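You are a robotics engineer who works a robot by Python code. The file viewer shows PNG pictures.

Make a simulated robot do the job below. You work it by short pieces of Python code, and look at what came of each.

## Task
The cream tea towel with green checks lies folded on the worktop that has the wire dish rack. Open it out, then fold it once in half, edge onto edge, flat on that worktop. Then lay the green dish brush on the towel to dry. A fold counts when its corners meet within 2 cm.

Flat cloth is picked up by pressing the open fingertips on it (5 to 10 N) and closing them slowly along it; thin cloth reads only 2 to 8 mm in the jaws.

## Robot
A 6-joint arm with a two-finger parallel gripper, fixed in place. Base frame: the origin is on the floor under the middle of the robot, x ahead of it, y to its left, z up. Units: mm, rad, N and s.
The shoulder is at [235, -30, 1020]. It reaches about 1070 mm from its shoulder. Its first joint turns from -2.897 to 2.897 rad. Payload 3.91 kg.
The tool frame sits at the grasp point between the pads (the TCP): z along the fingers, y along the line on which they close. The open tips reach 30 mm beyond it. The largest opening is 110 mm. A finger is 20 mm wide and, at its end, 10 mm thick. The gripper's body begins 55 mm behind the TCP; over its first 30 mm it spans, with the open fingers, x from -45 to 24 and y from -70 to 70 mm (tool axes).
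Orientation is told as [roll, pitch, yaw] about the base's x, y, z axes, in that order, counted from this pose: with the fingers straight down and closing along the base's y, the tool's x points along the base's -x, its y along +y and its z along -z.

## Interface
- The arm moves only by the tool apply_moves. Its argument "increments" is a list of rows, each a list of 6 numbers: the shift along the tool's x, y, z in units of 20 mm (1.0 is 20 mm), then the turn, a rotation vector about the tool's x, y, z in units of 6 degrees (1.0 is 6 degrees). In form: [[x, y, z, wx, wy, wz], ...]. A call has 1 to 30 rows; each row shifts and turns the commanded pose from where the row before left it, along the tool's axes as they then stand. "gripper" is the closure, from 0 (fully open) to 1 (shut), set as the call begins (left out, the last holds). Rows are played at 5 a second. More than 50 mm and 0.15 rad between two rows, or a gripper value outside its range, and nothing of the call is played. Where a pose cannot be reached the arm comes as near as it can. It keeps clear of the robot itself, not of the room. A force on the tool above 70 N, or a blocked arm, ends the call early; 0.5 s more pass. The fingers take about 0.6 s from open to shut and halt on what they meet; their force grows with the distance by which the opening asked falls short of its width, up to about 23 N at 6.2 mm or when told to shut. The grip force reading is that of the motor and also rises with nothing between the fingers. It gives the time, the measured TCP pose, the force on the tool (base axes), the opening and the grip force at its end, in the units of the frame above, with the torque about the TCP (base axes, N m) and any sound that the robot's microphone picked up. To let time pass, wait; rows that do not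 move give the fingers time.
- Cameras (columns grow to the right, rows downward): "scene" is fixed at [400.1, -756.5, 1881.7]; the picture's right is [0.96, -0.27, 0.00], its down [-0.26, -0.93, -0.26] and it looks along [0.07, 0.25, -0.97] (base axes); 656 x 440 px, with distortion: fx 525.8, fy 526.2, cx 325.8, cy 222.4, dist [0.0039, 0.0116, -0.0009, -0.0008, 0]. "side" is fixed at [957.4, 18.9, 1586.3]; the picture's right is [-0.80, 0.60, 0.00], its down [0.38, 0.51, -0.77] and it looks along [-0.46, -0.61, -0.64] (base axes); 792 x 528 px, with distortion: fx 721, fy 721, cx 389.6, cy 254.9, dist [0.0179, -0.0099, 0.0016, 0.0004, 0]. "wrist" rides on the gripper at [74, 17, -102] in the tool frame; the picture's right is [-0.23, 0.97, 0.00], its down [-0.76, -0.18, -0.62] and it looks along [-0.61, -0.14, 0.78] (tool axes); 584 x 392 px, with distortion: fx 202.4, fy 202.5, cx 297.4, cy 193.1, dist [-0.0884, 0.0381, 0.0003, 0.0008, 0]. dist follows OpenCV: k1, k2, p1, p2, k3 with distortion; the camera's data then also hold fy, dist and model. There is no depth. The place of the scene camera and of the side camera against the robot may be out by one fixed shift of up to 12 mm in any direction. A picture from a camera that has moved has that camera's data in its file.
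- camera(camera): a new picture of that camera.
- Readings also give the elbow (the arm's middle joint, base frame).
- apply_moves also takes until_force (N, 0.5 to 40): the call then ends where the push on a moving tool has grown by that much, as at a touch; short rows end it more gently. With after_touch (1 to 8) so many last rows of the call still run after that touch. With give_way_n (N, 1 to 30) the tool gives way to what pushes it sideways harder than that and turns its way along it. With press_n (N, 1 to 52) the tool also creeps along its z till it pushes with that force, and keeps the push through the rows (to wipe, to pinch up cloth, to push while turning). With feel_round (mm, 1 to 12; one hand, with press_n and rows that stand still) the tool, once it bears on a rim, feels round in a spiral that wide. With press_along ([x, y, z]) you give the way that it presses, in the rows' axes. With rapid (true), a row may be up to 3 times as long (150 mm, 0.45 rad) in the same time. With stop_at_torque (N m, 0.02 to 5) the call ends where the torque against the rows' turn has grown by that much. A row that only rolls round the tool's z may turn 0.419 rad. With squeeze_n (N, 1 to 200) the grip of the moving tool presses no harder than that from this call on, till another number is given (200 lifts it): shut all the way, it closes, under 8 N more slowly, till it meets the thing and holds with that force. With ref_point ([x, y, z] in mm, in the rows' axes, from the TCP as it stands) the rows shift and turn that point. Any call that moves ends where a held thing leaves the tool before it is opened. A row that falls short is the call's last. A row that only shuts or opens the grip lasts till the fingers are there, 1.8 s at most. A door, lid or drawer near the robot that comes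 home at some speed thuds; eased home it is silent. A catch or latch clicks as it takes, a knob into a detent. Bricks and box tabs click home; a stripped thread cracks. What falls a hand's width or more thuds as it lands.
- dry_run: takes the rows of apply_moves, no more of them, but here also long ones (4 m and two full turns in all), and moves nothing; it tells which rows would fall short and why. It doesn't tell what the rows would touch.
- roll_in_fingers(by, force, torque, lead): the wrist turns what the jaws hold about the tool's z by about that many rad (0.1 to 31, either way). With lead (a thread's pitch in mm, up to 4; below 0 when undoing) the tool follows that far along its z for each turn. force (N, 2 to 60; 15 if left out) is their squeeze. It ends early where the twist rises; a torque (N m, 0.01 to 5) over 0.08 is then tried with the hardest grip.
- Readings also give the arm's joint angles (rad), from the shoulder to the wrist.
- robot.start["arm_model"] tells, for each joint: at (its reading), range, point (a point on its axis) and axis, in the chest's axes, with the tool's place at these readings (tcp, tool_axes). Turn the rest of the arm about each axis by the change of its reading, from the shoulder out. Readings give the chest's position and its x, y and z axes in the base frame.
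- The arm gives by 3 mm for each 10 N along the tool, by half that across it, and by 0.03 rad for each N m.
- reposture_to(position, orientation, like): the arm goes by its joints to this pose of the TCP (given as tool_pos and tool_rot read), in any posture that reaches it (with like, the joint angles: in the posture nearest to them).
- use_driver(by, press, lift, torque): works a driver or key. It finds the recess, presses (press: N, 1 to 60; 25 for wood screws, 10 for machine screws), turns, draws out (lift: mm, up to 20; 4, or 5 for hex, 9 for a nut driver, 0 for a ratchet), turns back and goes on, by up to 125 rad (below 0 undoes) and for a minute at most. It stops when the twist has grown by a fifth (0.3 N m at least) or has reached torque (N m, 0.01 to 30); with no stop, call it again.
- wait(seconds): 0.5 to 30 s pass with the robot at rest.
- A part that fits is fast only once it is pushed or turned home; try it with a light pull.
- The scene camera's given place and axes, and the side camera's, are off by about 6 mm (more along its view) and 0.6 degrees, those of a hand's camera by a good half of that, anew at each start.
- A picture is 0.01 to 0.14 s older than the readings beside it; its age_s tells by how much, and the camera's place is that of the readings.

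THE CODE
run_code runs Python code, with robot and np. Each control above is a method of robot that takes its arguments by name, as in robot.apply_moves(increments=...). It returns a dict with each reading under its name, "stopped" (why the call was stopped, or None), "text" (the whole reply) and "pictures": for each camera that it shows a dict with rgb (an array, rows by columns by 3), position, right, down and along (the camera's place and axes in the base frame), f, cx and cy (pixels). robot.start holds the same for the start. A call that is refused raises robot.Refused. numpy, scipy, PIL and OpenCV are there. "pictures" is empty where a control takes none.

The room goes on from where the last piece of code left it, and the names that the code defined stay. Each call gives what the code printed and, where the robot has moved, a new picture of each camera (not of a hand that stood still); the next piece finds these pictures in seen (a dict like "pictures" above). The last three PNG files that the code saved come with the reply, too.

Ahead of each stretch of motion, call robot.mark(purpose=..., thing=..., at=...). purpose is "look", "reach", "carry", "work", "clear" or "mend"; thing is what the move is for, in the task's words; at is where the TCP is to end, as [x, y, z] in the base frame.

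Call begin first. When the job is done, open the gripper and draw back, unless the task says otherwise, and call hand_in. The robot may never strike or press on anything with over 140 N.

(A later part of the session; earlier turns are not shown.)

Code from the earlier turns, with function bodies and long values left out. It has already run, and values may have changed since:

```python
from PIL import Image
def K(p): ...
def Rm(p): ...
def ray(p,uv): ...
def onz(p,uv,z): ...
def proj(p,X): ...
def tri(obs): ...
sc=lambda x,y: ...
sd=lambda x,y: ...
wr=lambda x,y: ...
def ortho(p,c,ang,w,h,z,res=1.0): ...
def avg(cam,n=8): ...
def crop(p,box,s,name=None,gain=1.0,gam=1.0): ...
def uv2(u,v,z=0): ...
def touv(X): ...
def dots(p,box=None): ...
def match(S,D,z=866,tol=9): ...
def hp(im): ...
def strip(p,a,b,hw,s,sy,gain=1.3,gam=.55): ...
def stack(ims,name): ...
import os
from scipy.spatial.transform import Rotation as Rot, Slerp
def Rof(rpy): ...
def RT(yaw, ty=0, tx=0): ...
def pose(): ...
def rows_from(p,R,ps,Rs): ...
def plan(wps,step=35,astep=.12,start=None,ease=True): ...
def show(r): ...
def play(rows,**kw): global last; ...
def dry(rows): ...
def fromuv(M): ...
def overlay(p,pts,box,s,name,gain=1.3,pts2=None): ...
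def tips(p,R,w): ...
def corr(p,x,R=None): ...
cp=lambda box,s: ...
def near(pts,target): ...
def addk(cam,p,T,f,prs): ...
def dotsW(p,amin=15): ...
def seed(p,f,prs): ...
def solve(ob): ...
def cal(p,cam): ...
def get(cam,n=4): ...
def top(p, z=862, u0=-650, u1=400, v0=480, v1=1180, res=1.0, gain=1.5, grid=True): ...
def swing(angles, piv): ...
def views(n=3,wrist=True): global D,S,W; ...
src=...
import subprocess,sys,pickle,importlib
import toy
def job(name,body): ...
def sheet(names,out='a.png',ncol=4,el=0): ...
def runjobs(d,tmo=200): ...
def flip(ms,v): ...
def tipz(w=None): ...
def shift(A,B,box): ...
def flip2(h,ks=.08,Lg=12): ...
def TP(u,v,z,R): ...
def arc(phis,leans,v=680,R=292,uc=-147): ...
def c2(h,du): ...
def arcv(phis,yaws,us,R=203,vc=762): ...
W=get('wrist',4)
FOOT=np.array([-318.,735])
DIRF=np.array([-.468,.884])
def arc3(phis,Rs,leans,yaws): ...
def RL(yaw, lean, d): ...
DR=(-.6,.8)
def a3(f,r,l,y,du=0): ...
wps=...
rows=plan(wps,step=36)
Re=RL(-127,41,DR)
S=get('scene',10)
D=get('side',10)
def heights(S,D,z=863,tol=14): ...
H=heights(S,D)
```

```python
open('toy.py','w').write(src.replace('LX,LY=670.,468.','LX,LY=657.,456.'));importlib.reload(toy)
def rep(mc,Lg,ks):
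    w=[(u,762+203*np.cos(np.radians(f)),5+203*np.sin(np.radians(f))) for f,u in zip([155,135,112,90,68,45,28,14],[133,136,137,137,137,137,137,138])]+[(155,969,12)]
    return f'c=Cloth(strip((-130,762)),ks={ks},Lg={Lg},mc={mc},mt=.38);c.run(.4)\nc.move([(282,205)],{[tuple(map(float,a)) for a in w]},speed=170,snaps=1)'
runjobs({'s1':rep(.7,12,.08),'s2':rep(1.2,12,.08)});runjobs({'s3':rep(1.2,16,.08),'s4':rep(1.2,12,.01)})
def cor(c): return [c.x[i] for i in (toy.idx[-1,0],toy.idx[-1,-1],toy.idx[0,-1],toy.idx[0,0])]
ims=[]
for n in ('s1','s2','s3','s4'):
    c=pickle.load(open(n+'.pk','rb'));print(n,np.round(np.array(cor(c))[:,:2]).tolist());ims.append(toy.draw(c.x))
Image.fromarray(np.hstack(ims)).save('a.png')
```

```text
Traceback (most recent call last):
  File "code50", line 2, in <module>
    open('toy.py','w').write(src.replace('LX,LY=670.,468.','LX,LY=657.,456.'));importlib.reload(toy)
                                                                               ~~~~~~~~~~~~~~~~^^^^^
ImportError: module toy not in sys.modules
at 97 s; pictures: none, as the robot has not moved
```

```python
import types
def loadtoy():
    global toy
    toy=types.ModuleType('toy');exec(open('toy.py').read(),toy.__dict__)
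loadtoy()
def job(name,body):
    open(name+'.py','w').write('from toy import *\n'+body+f'\npickle.dump((c.x,c.snaps),open("{name}.pk","wb"))\n')
    return subprocess.Popen([sys.executable,name+'.py'],stderr=subprocess.PIPE,env={**os.environ,'OMP_NUM_THREADS':'1','OPENBLAS_NUM_THREADS':'1'})
def res(n): return pickle.load(open(n+'.pk','rb'))
def sheet(names,out='a.png',ncol=4,el=0):
    stack([np.hstack([np.pad(toy.draw(x,el=el),((0,0),(0,3),(0,0))) for x in (res(n)[1][-ncol:] if np.isscalar(ncol) else [res(n)[1][i] for i in ncol])]) for n in names],out)
def rep(mc,Lg,ks):
    w=[(u,762+203*np.cos(np.radians(f)),5+203*np.sin(np.radians(f))) for f,u in zip([155,135,112,90,68,45,28,14],[133,136,137,137,137,137,137,138])]+[(155,969,12)]
    return f'c=Cloth(strip((-130,762)),ks={ks},Lg={Lg},mc={mc},mt=.38);c.run(.4)\nc.move([(282,205)],{[tuple(map(float,a)) for a in w]},speed=170,snaps=1)'
runjobs({'s1':rep(.7,12,.08),'s2':rep(1.2,12,.08)});runjobs({'s3':rep(1.2,16,.08),'s4':rep(1.2,12,.01)})
def cor(x): return np.array([x[i] for i in (toy.idx[-1,0],toy.idx[-1,-1],toy.idx[0,-1],toy.idx[0,0])])
ims=[]
for n in ('s1','s2','s3','s4'):
    x=res(n)[0];print(n,np.round(cor(x)[:,:2]).tolist());ims.append(toy.draw(x))
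Image.fromarray(np.hstack(ims)).save('a.png')
```

```text
19 s
18 s
s1 [[199.0, 538.0], [176.0, 946.0], [-276.0, 532.0], [-458.0, 534.0]]
s2 [[205.0, 541.0], [191.0, 952.0], [-303.0, 550.0], [-452.0, 536.0]]
s3 [[204.0, 542.0], [187.0, 953.0], [-302.0, 550.0], [-454.0, 537.0]]
s4 [[199.0, 541.0], [157.0, 948.0], [-336.0, 606.0], [-458.0, 534.0]]
at 97 s; pictures: a.png
```

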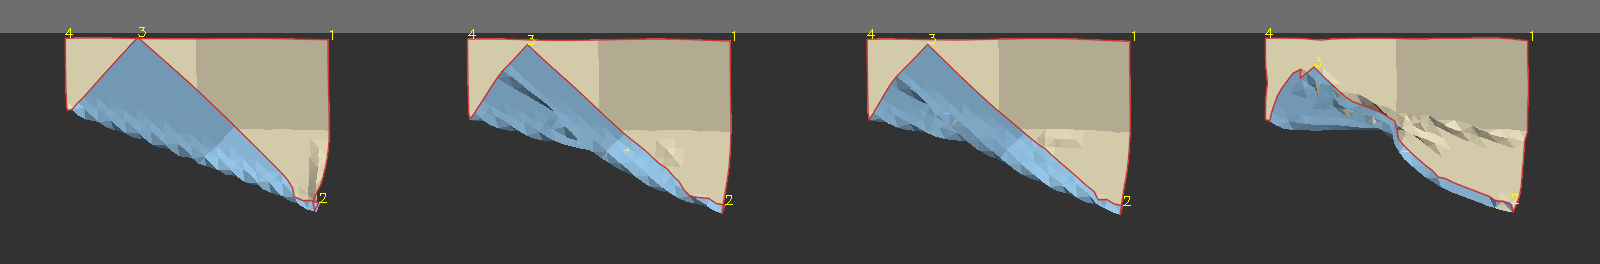

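```python
def rep(mc,Lg,ks,mt):
    w=[(u,762+203*np.cos(np.radians(f)),5+203*np.sin(np.radians(f))) for f,u in zip([155,135,112,90,68,45,28,14],[133,136,137,137,137,137,137,138])]+[(155,969,12)]
    return f'c=Cloth(strip((-130,762)),ks={ks},Lg={Lg},mc={mc},mt={mt});c.run(.4)\nc.move([(282,205)],{[tuple(map(float,a)) for a in w]},speed=170,snaps=1)'
runjobs({'s1':rep(.7,14,.5,.3),'s2':rep(.7,14,.2,.22)});runjobs({'s3':rep(1.,18,.5,.3),'s4':rep(.6,18,.8,.25)})
ims=[]
for n in ('s1','s2','s3','s4'):
    x=res(n)[0];print(n,np.round(cor(x)[:,:2]).tolist());ims.append(toy.draw(x))
Image.fromarray(np.hstack(ims)).save('a.png')
```

```text
16 s
20 s
s1 [[229.0, 551.0], [198.0, 960.0], [-263.0, 520.0], [-428.0, 532.0]]
s2 [[272.0, 576.0], [198.0, 967.0], [-317.0, 604.0], [-383.0, 547.0]]
s3 [[240.0, 562.0], [196.0, 967.0], [-266.0, 523.0], [-416.0, 530.0]]
s4 [[280.0, 586.0], [215.0, 929.0], [-363.0, 643.0], [-376.0, 540.0]]
at 97 s; pictures: a.png
```

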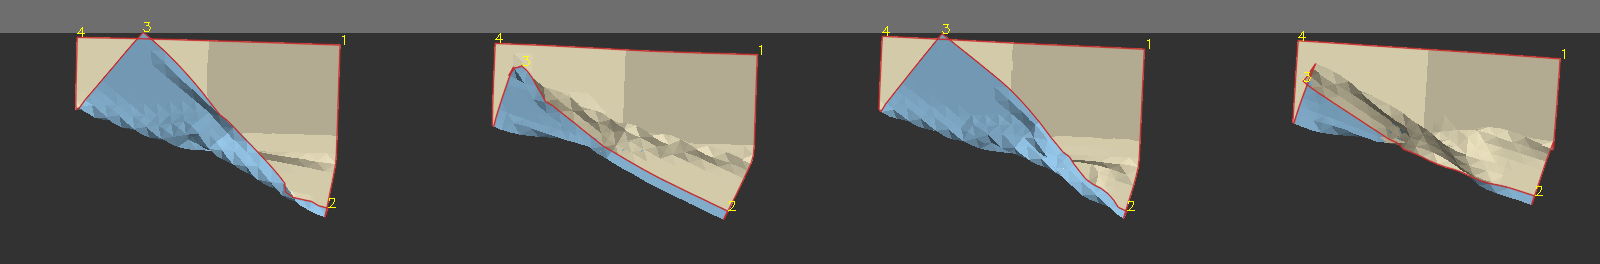

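```python
PF='c=Cloth(flat((-150,778)),ks=.4,Lg=13,mc=.8,mt=.3);c.run(.1)\n'
def mid(h): return PF+f'c.move([(-305,0)],[(-400,778,{min(h*.75,160)}),(-290,778,{h*.92}),(-150,778,{h}),(60,778,{min(h*.85,190)}),(150,778,15)],speed=180,snaps=3)'
ARC='''
def fold(m,to,h,over=0,sp=170,snaps=2):
    a=c.x[c.near(m)];b=np.array(to,float);w=[]
    for f in (30,60,90,120,150):
        s=(1-np.cos(np.radians(f)))/2;w.append((*(a[:2]*(1-s)+b*s),6+h*np.sin(np.radians(f))))
    c.move([m],w+[(*b,10)],speed=sp,snaps=snaps)
def at(m): return c.x[c.near(m)][:2].copy()
'''
runjobs({'f1':mid(130),'f2':mid(190)});runjobs({'f3':mid(290),'f4':PF+ARC+'fold((-328,228),(-478,550),215,snaps=1);fold((328,228),at((328,-228)),200,snaps=3)'})
runjobs({'f5':PF+ARC+'fold((-188,228),(-338,550),215,snaps=1);fold((328,228),at((328,-228)),200,snaps=3)','f6':PF+ARC+'fold((-328,228),(178,1006),300,snaps=1);fold((-328,-228),at((328,-228)),200,snaps=3)'})
sheet(['f1','f2','f3','f4','f5','f6'])
```

```text
11 s
16 s
23 s
at 97 s; pictures: a.png
```

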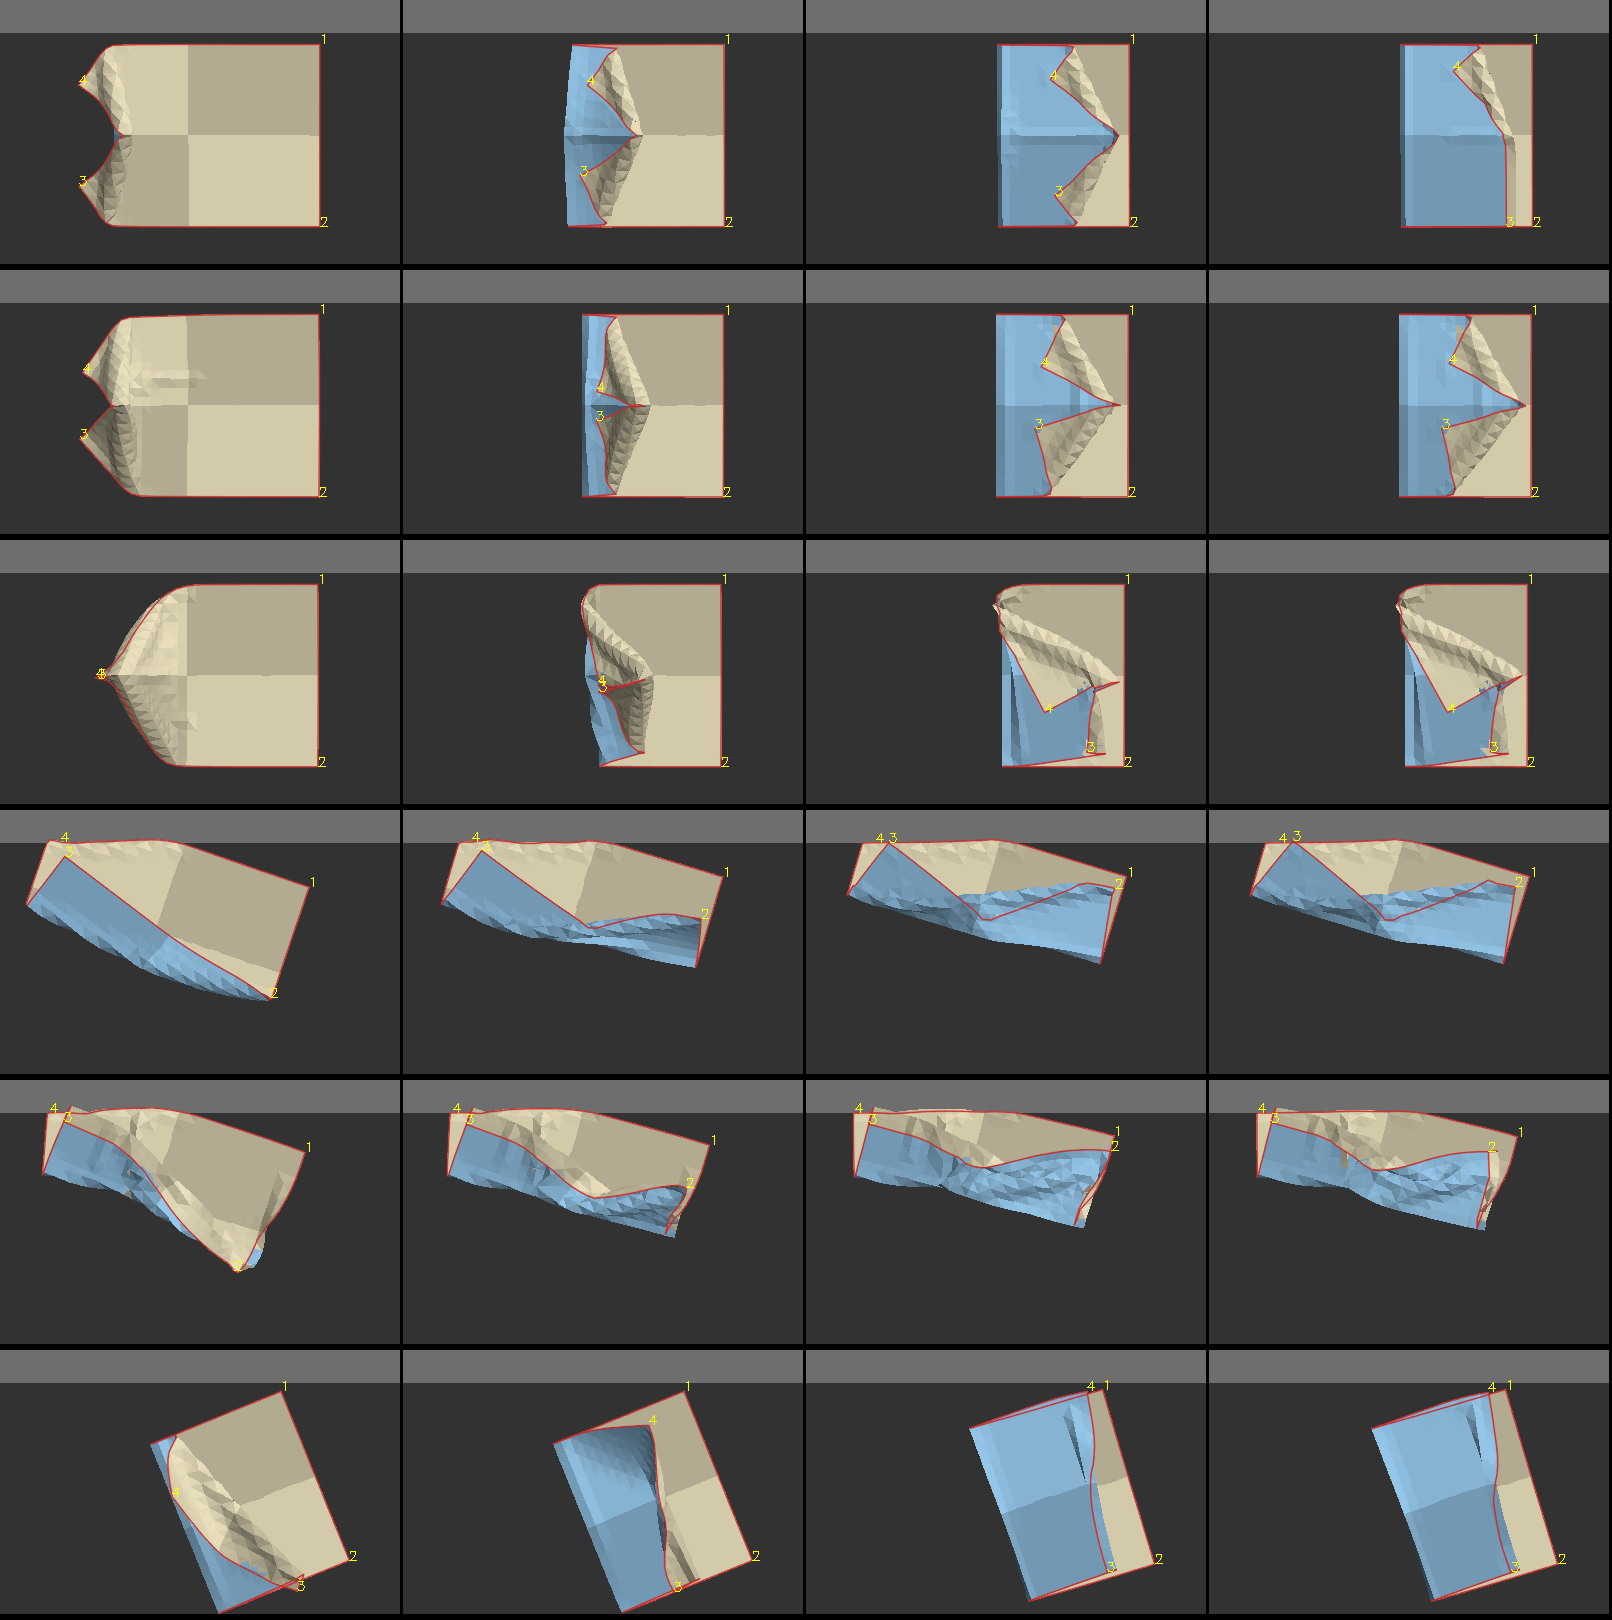

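```python
MV='''
def mv(ms,wps,sp=170,snaps=3):
    h=[c.near(m) for m in ms];c0=c.x[h[0]].copy();off=c.x[h]-c0
    P=np.array([[*c0,0]]+[[w[0],c0[1],w[1],w[2]] for w in wps],float);t=np.r_[0,np.cumsum(np.linalg.norm(np.diff(P[:,:3],axis=0),axis=1)+1e-3)]
    f=PchipInterpolator(t/t[-1],P);q=np.linspace(0,1,3001);e=np.clip(np.minimum(q,1-q)/.08,.05,1);tab=f(np.cumsum(e)/e.sum())
    def path(a):
        p=tab[int(a*3000)];s,k=np.sin(np.radians(p[3])),np.cos(np.radians(p[3]))
        return p[:3]+np.c_[off[:,0]*k+off[:,2]*s,off[:,1],-off[:,0]*s+off[:,2]*k]
    c.run(t[-1]/sp+.4,h,path,snaps=snaps);c.run(.6)
'''
def lo(w,sp=170,Lg=13): return PF.replace('Lg=13',f'Lg={Lg}')+MV+f'mv([(-305,0),(-328,0)],{w},{sp})'
J={'f1':lo([(-430,35,70),(-380,55,100),(-280,55,120),(60,45,130),(152,12,130)]),
'f2':lo([(-430,50,70),(-370,85,100),(-250,85,120),(60,60,130),(152,12,130)]),
'f3':lo([(-440,80,70),(-400,120,90),(-280,70,120),(-150,35,130),(152,12,130)]),
'f4':lo([(-430,50,70),(-370,85,100),(-250,85,120),(60,60,130),(152,12,130)],550),
'f5':lo([(-430,70,70),(-370,120,90),(-150,150,110),(60,130,120),(152,12,130)]),
'f6':lo([(-430,50,70),(-370,85,100),(-250,100,110),(-50,200,110),(90,170,120),(152,12,130)])}
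ks=list(J)
for i in range(0,6,2): runjobs({k:J[k] for k in ks[i:i+2]})
sheet(ks)
```

```text
17 s
16 s
14 s
at 97 s; pictures: a.png
```

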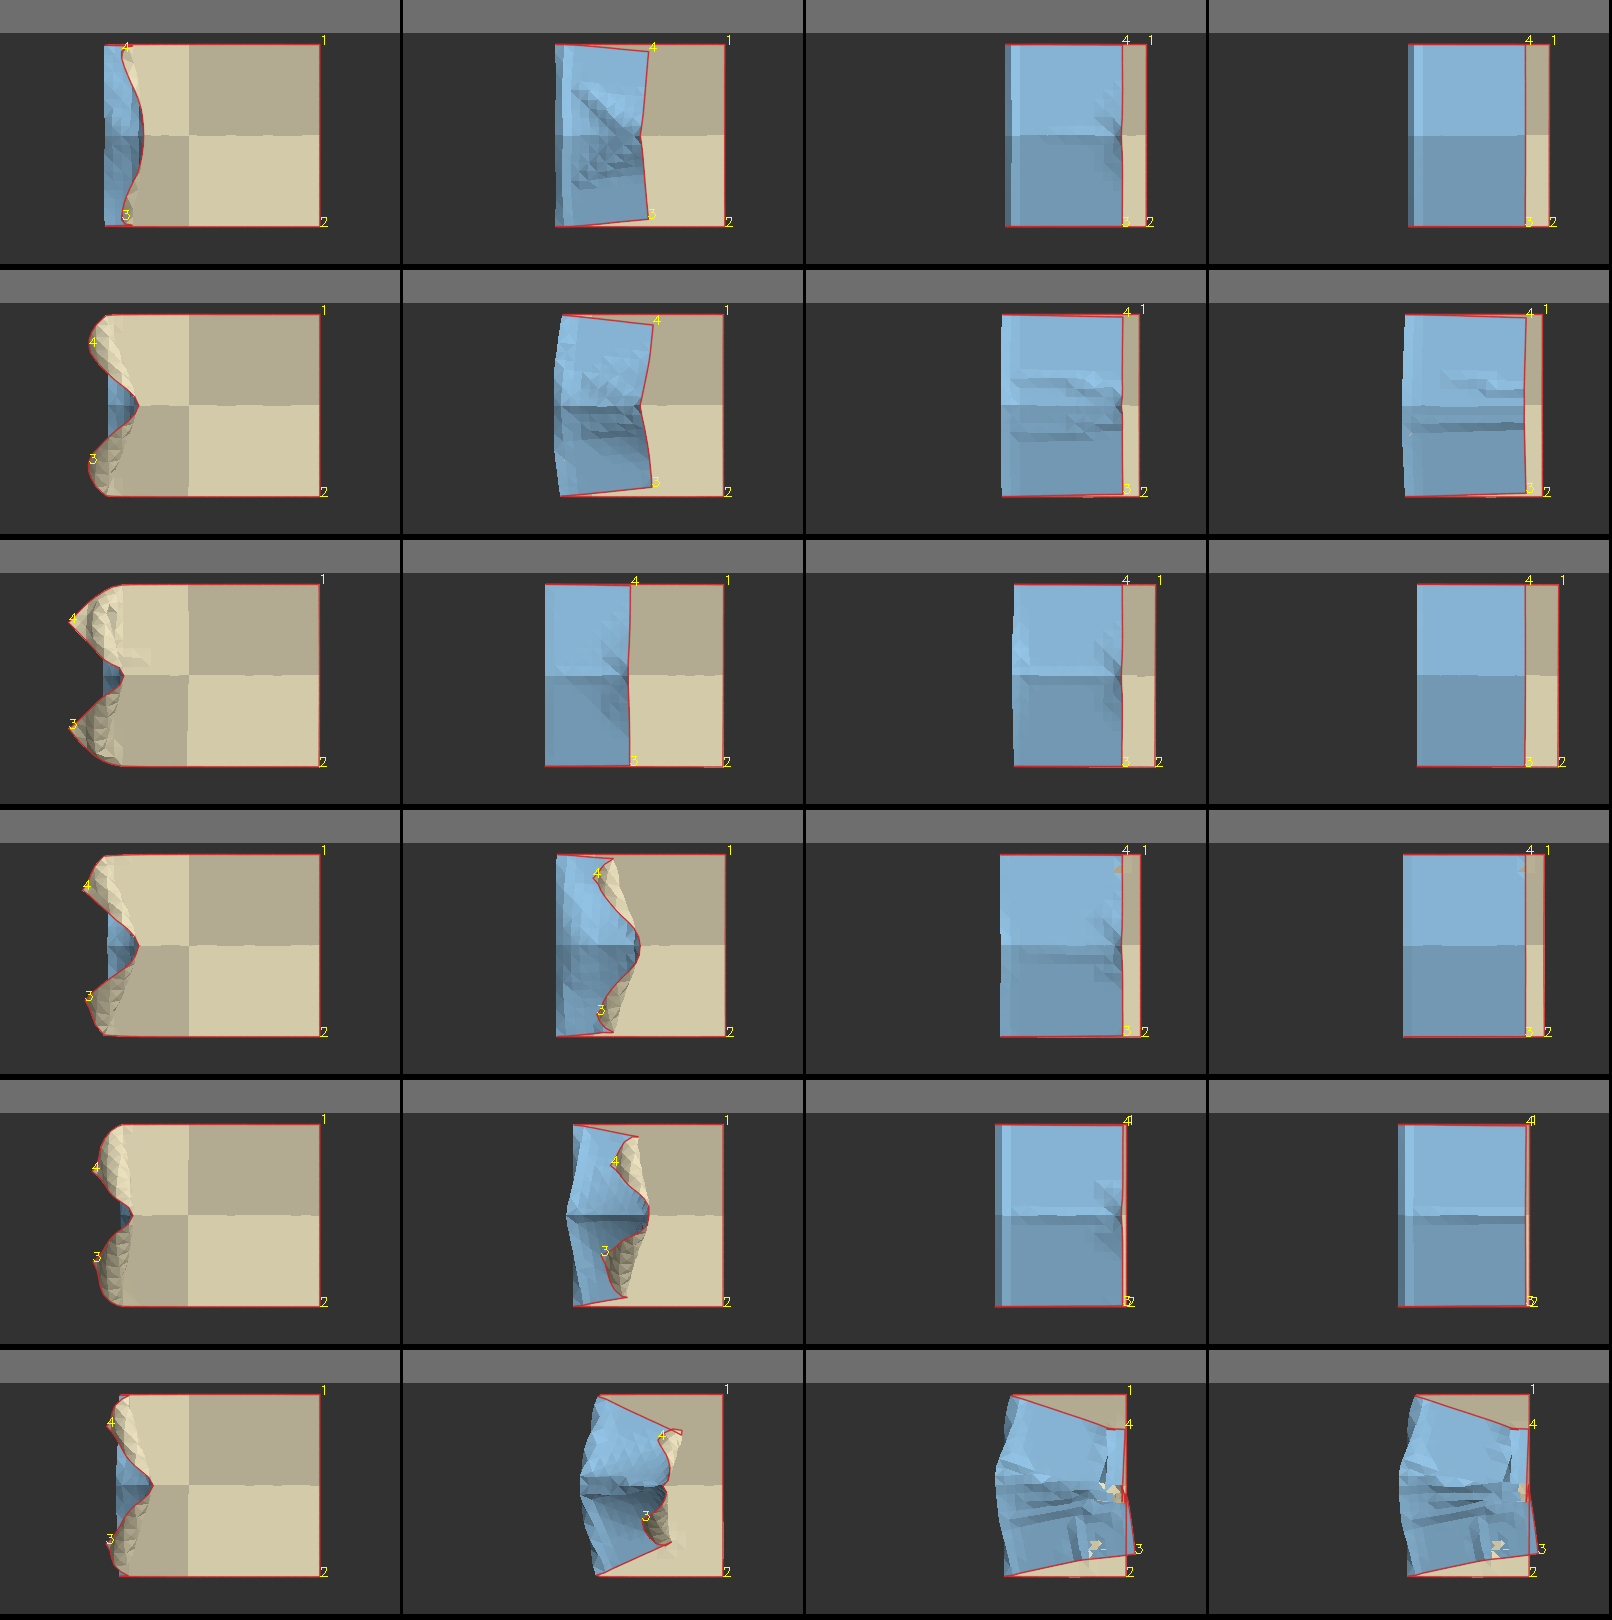

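```python
HEM='''
def hem():
    h=[c.near((-281,0)),c.near((-305,0)),c.near((-328,0))];x0=c.x[h].copy()
    def path(a):
        t=a*1.45;return x0[0]+np.array([[0,0,0],[-hx*np.cos(t),0,hx*np.sin(t)],[-2*hx*np.cos(t),0,0]])
    c.run(.6,h,path,snaps=0)
hem()
'''
def lo(w,sp=170,Lg=13): return PF.replace('Lg=13',f'Lg={Lg}')+MV+HEM+f'mv([(-281,0),(-305,0),(-328,0)],{w},{sp})'
J={'f1':lo([(-400,30,10),(-350,45,25),(-250,50,35),(-100,90,35),(60,80,35),(135,12,35)]),
'f2':lo([(-400,45,10),(-340,75,25),(-200,100,35),(40,100,35),(135,12,35)]),
'f3':lo([(-400,60,10),(-340,105,25),(-150,135,35),(50,115,35),(135,12,35)]),
'f4':lo([(-410,70,5),(-370,105,25),(-280,60,45),(-180,40,45),(-50,90,40),(60,90,35),(135,12,35)])}
ks=list(J)
for i in range(0,4,2): runjobs({k:J[k] for k in ks[i:i+2]})
sheet(ks)
```

```text
13 s
14 s
at 97 s; pictures: a.png
```

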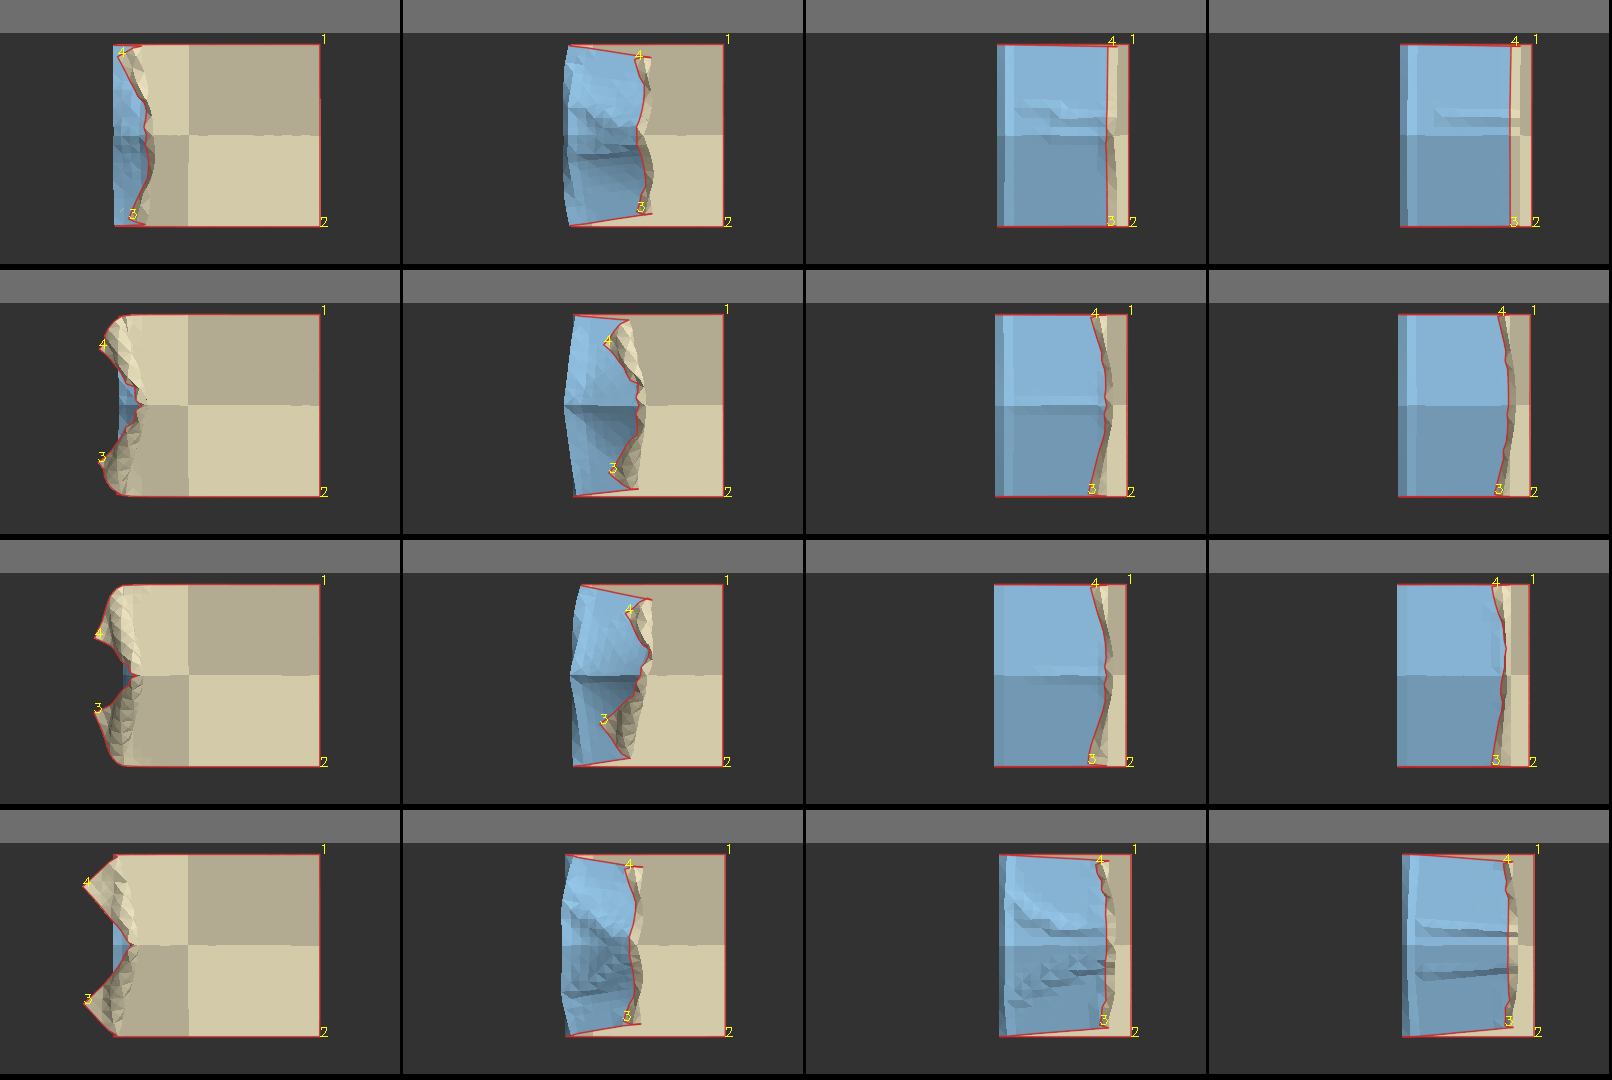

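```python
P4='x=flat((0,0));a=np.radians(4);x[:,:2]=x[:,:2]@np.array([[np.cos(a),np.sin(a)],[-np.sin(a),np.cos(a)]])+(-153,781);c=Cloth(x,ks=.4,Lg=13,mc=.8,mt=.3);c.run(.1)\n'
def pull(d): return P4+f'p=c.x[c.near((-305,0))];c.move([(-305,0)],[p+({d[0]},{d[1]},3)],speed=80)'
runjobs({'a1':pull((-60,45)),'a2':pull((-45,65))});runjobs({'a3':pull((-75,60)),'a4':pull((-60,90))})
for n in ('a1','a2','a3','a4'):
    x=res(n)[0];print(n,np.round(cor(x)[:,:2]).tolist(),x[:,2].max().round(1))
Rp=RT(-49)
rows=plan([TP(-450,790,915,RL(-65,8,DR)),TP(-456,762,880,Rp)],step=30);dry(rows)
```

```text
4 s
6 s
a1 [[115.0, 557.0], [128.0, 1013.0], [-529.0, 1033.0], [-542.0, 577.0]] 1.0
a2 [[120.0, 554.0], [150.0, 1009.0], [-506.0, 1052.0], [-536.0, 597.0]] 1.0
a3 [[92.0, 553.0], [120.0, 1008.0], [-536.0, 1048.0], [-564.0, 593.0]] 1.0
a4 [[91.0, 549.0], [144.0, 1001.0], [-509.0, 1077.0], [-562.0, 624.0]] 1.0
every row is in reach
at 97 s; pictures: scene, wrist, side
```

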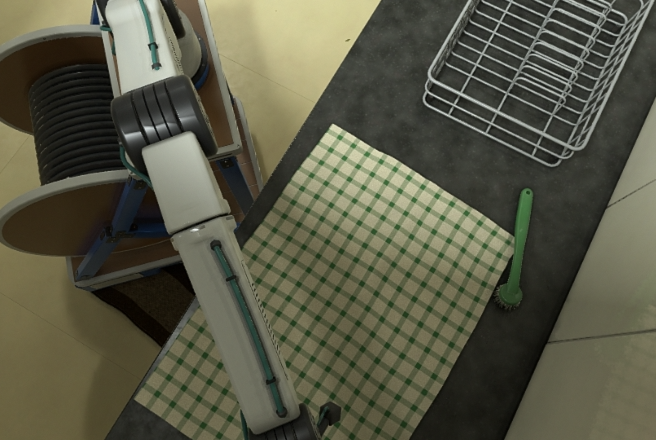

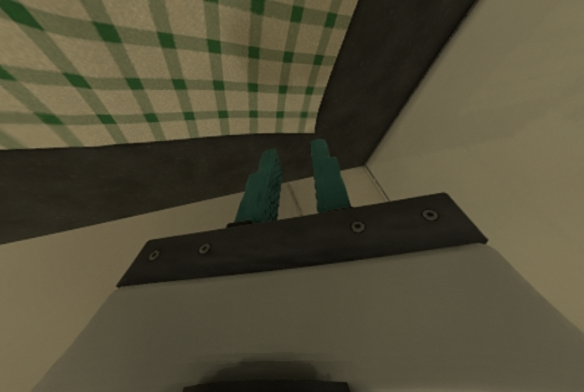

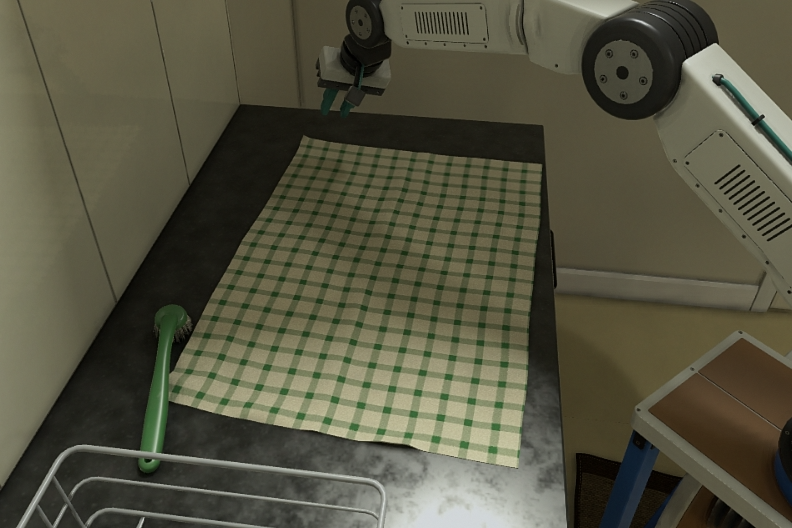

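```python
robot.mark(purpose='reach',thing='tea towel',at=uv2(-456,762,890).tolist())
play(plan([TP(-448,800,920,RL(-68,9,DR)),TP(-456,762,875,Rp)],step=28),gripper=1-36/110)
W=get('wrist',6);print(tipz())
stack([top(W,860,-520,-390,690,820,res=.2,gain=1.6)],'a.png')
```

```text
t 99.9 uvz [-457.36  762.69  903.7 ] rot [  0.11   0.17 -48.87] F [0.3, -0.4, 0.4] T [0.01, -0.01, 0.04] w 36.3 ff 0.1 stop None q [1.592, 1.127, 0.0, 0.674, -0.002, 1.344, -0.738]
[[-477.39  761.24  873.66]
 [-437.19  763.96  873.74]]
at 100 s; pictures: scene, wrist, side, a.png
```

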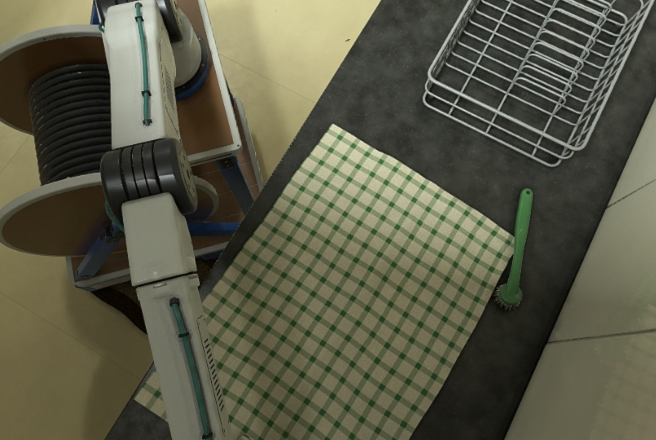

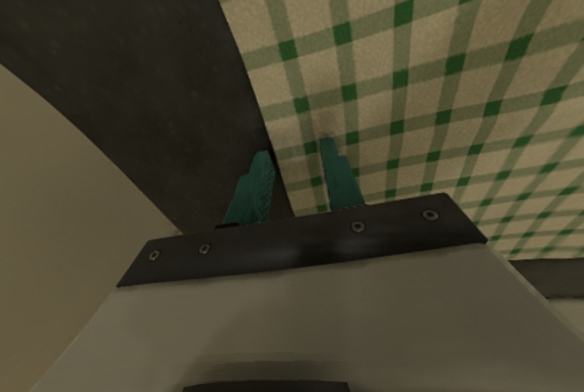

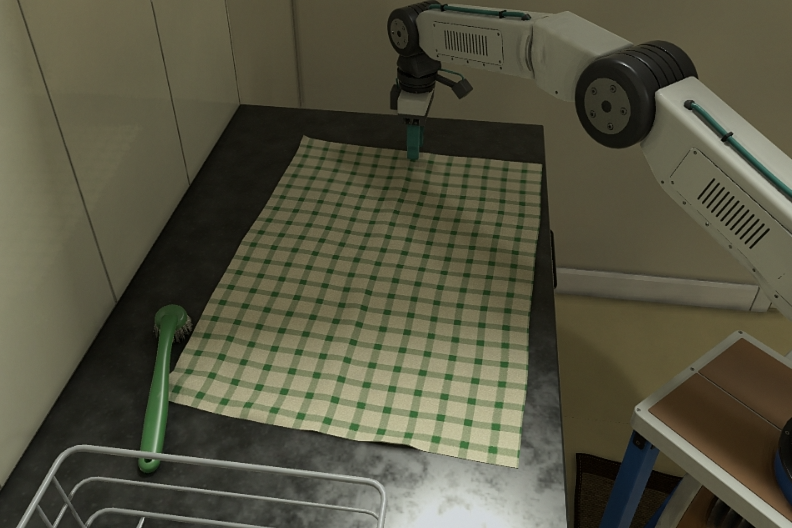

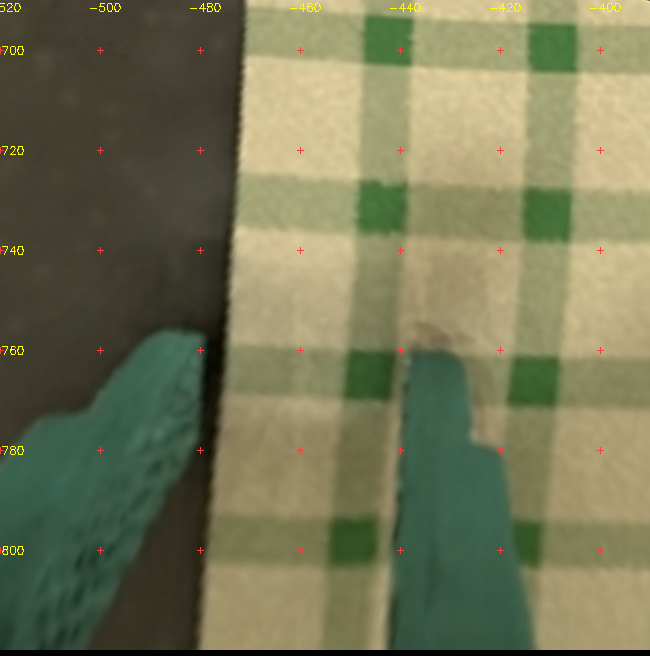

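```python
play(plan([TP(-452,760.5,864,Rp)],step=7,ease=False),gripper=1-32/110)
play(np.zeros((4,6)),press_n=6.5);print(tipz())
Wb=get('wrist',3)
play(np.zeros((4,6)),gripper=1,squeeze_n=7,press_n=6.5)
play(np.zeros((2,6)),gripper=1,squeeze_n=22);print(tipz())
W=get('wrist',4)
Image.fromarray(np.hstack([crop(Wb,(225,75,355,222),5,None,1.7,.9),crop(W,(225,75,355,222),5,None,1.7,.9)])).save('a.png')
```

```text
t 101.1 uvz [-453.4   760.42  894.3 ] rot [  0.29  -0.06 -48.87] F [0.1, 0.0, 0.4] T [0.0, 0.0, -0.01] w 32.4 ff 0.0 stop None q [1.593, 1.107, 0.0, 0.737, 0.007, 1.3, -0.742]
t 102.1 uvz [-452.69  761.13  891.1 ] rot [ -0.06  -0.23 -48.87] F [-0.9, -0.9, 7.6] T [-0.03, 0.06, 0.02] w 32.4 ff 0.7 stop None q [1.592, 1.107, 0.0, 0.745, 0.003, 1.288, -0.74]
[[-470.89  760.02  861.12]
 [-434.57  762.48  861.08]]
t 105.2 uvz [-452.62  761.34  891.3 ] rot [  0.06  -0.11 -48.7 ] F [1.3, -0.7, 6.8] T [-0.02, 0.0, -0.02] w 11.8 ff 6.6 stop None q [1.592, 1.11, 0.0, 0.738, 0.002, 1.295, -0.742]
t 106.1 uvz [-452.41  761.41  891.2 ] rot [ -0.17  -0.17 -48.7 ] F [0.3, -0.2, 7.5] T [0.0, 0.02, 0.05] w 8.9 ff 17.2 stop None q [1.59, 1.105, 0.0, 0.749, 0.0, 1.286, -0.74]
[[-458.94  761.08  861.22]
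 [-446.07  761.91  861.18]]
at 106 s; pictures: scene, wrist, side, a.png
```

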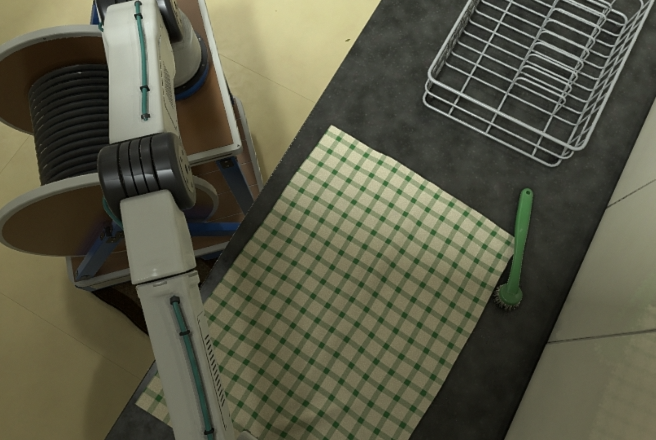

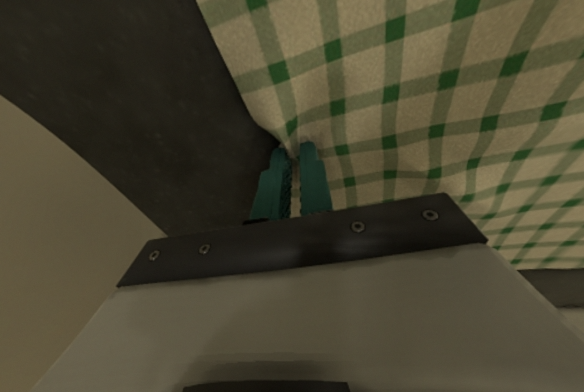

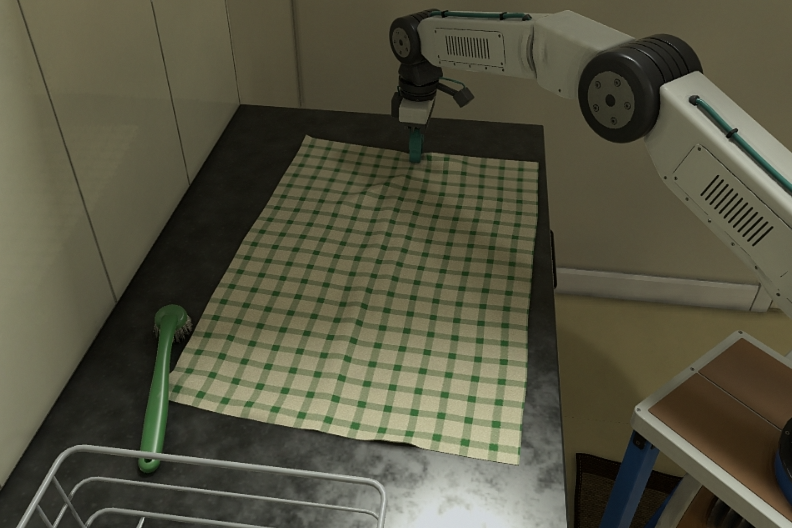

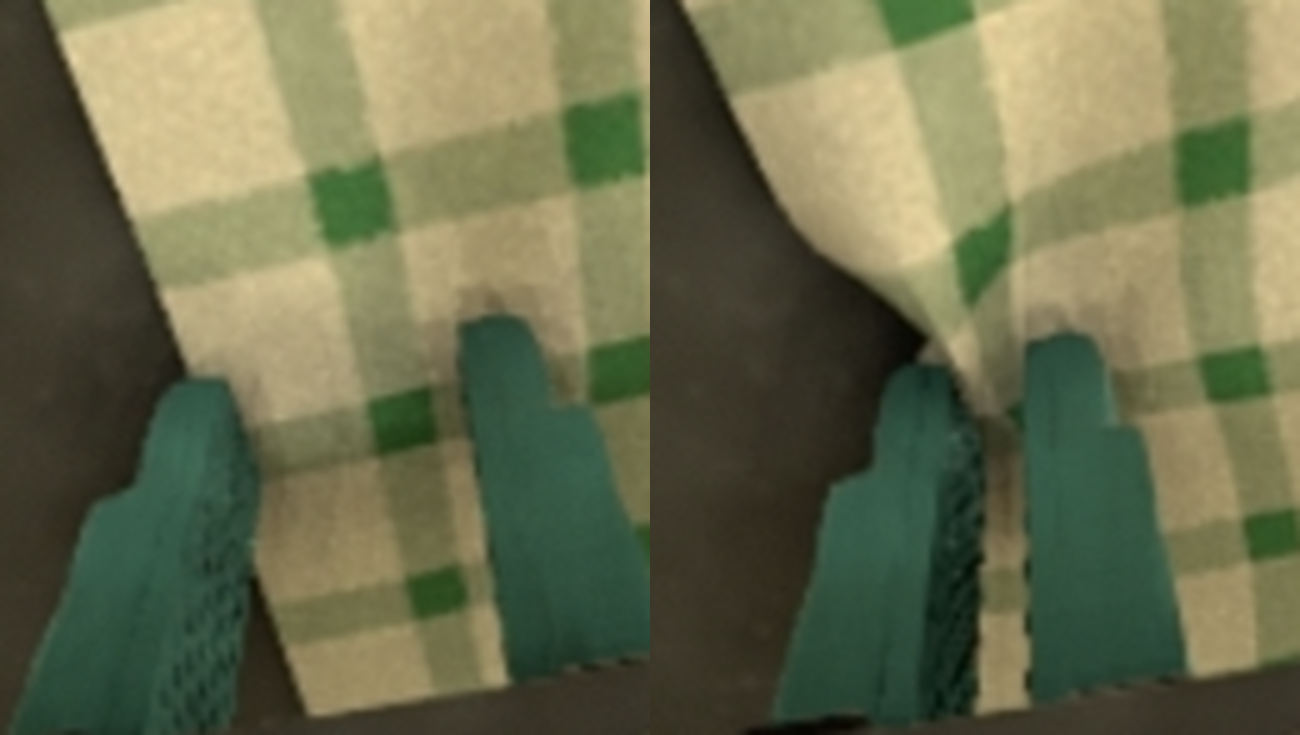

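```python
robot.mark(purpose='work',thing='tea towel',at=TP(-522,818,868,RL(-43,22,(-.74,.67)))[0].tolist())
play([[0,0,-.1,0,0,0],[0,0,-.15,0,0,0],[0,0,-.2,0,0,0],[0]*6],gripper=1,squeeze_n=200);print(tipz())
W=get('wrist',4)
crop(W,(215,60,375,222),5,'a.png',1.7,.9);
```

```text
t 107.1 uvz [-452.97  760.42  899.  ] rot [  0.    -0.11 -48.7 ] F [0.4, 1.6, 2.8] T [0.06, -0.01, 0.0] w 4.9 ff 8.6 stop None q [1.592, 1.101, 0.0, 0.737, 0.003, 1.304, -0.742]
[[-457.42  760.2   869.  ]
 [-448.54  760.77  869.  ]]
at 107 s; pictures: scene, wrist, side, a.png
```

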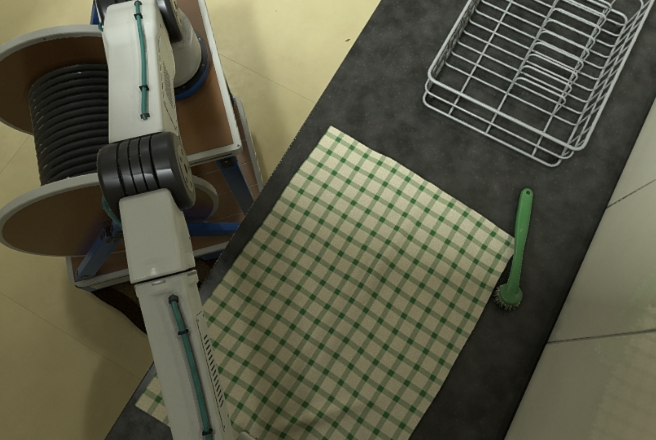

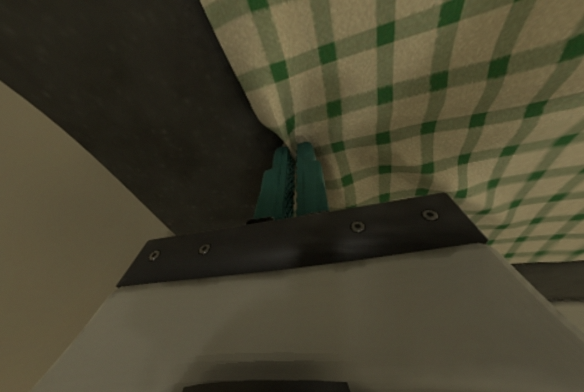

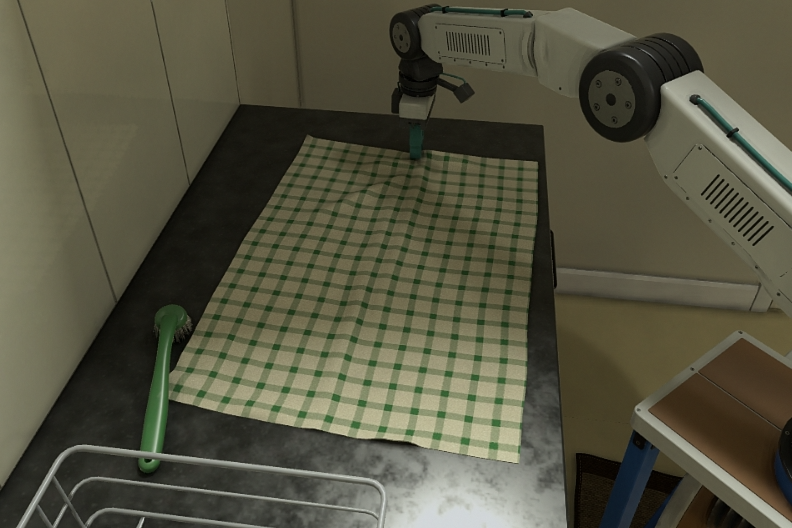

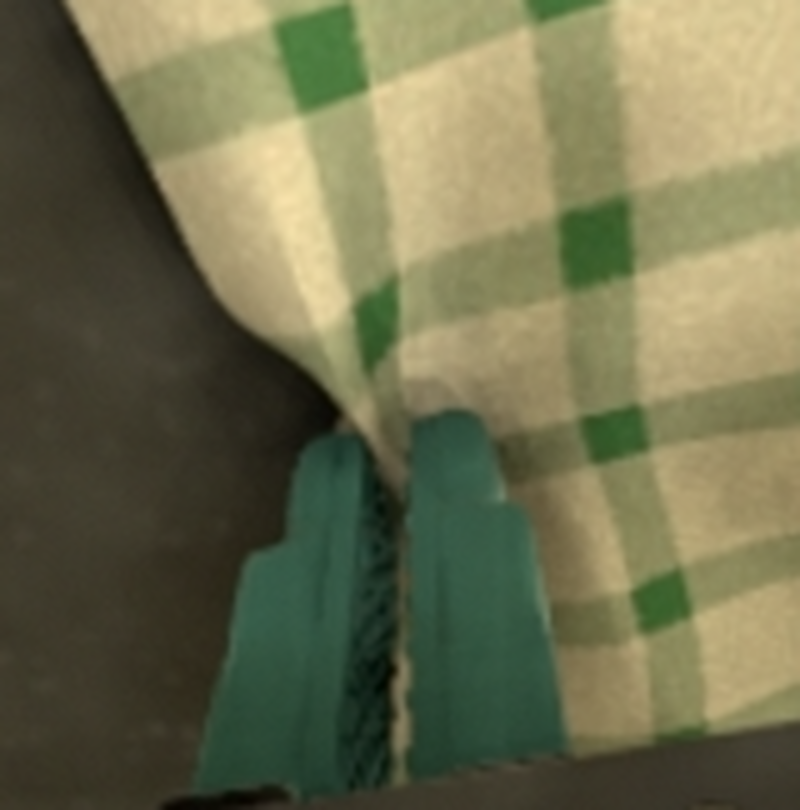

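```python
rows=plan([TP(-485,785,872,RL(-46,11,(-.85,.52))),TP(-520,818,873,RL(-42,22,(-.85,.52)))],step=14,astep=.07);dry(rows)
play(rows)
views(4)
stack([top(D,860,-620,280,490,1100),top(S,860,-620,280,490,1100)],'a.png')
```

```text
every row is in reach
t 109.3 uvz [-509.97  812.61  899.  ] rot [-19.6  -10.26 -40.45] F [0.0, 0.2, 1.1] T [0.02, -0.02, 0.02] w 2.3 ff 22.6 stop None q [1.574, 1.126, 0.0, 0.724, -0.11, 0.922, -0.789]
at 109 s; pictures: scene, wrist, side, a.png
```

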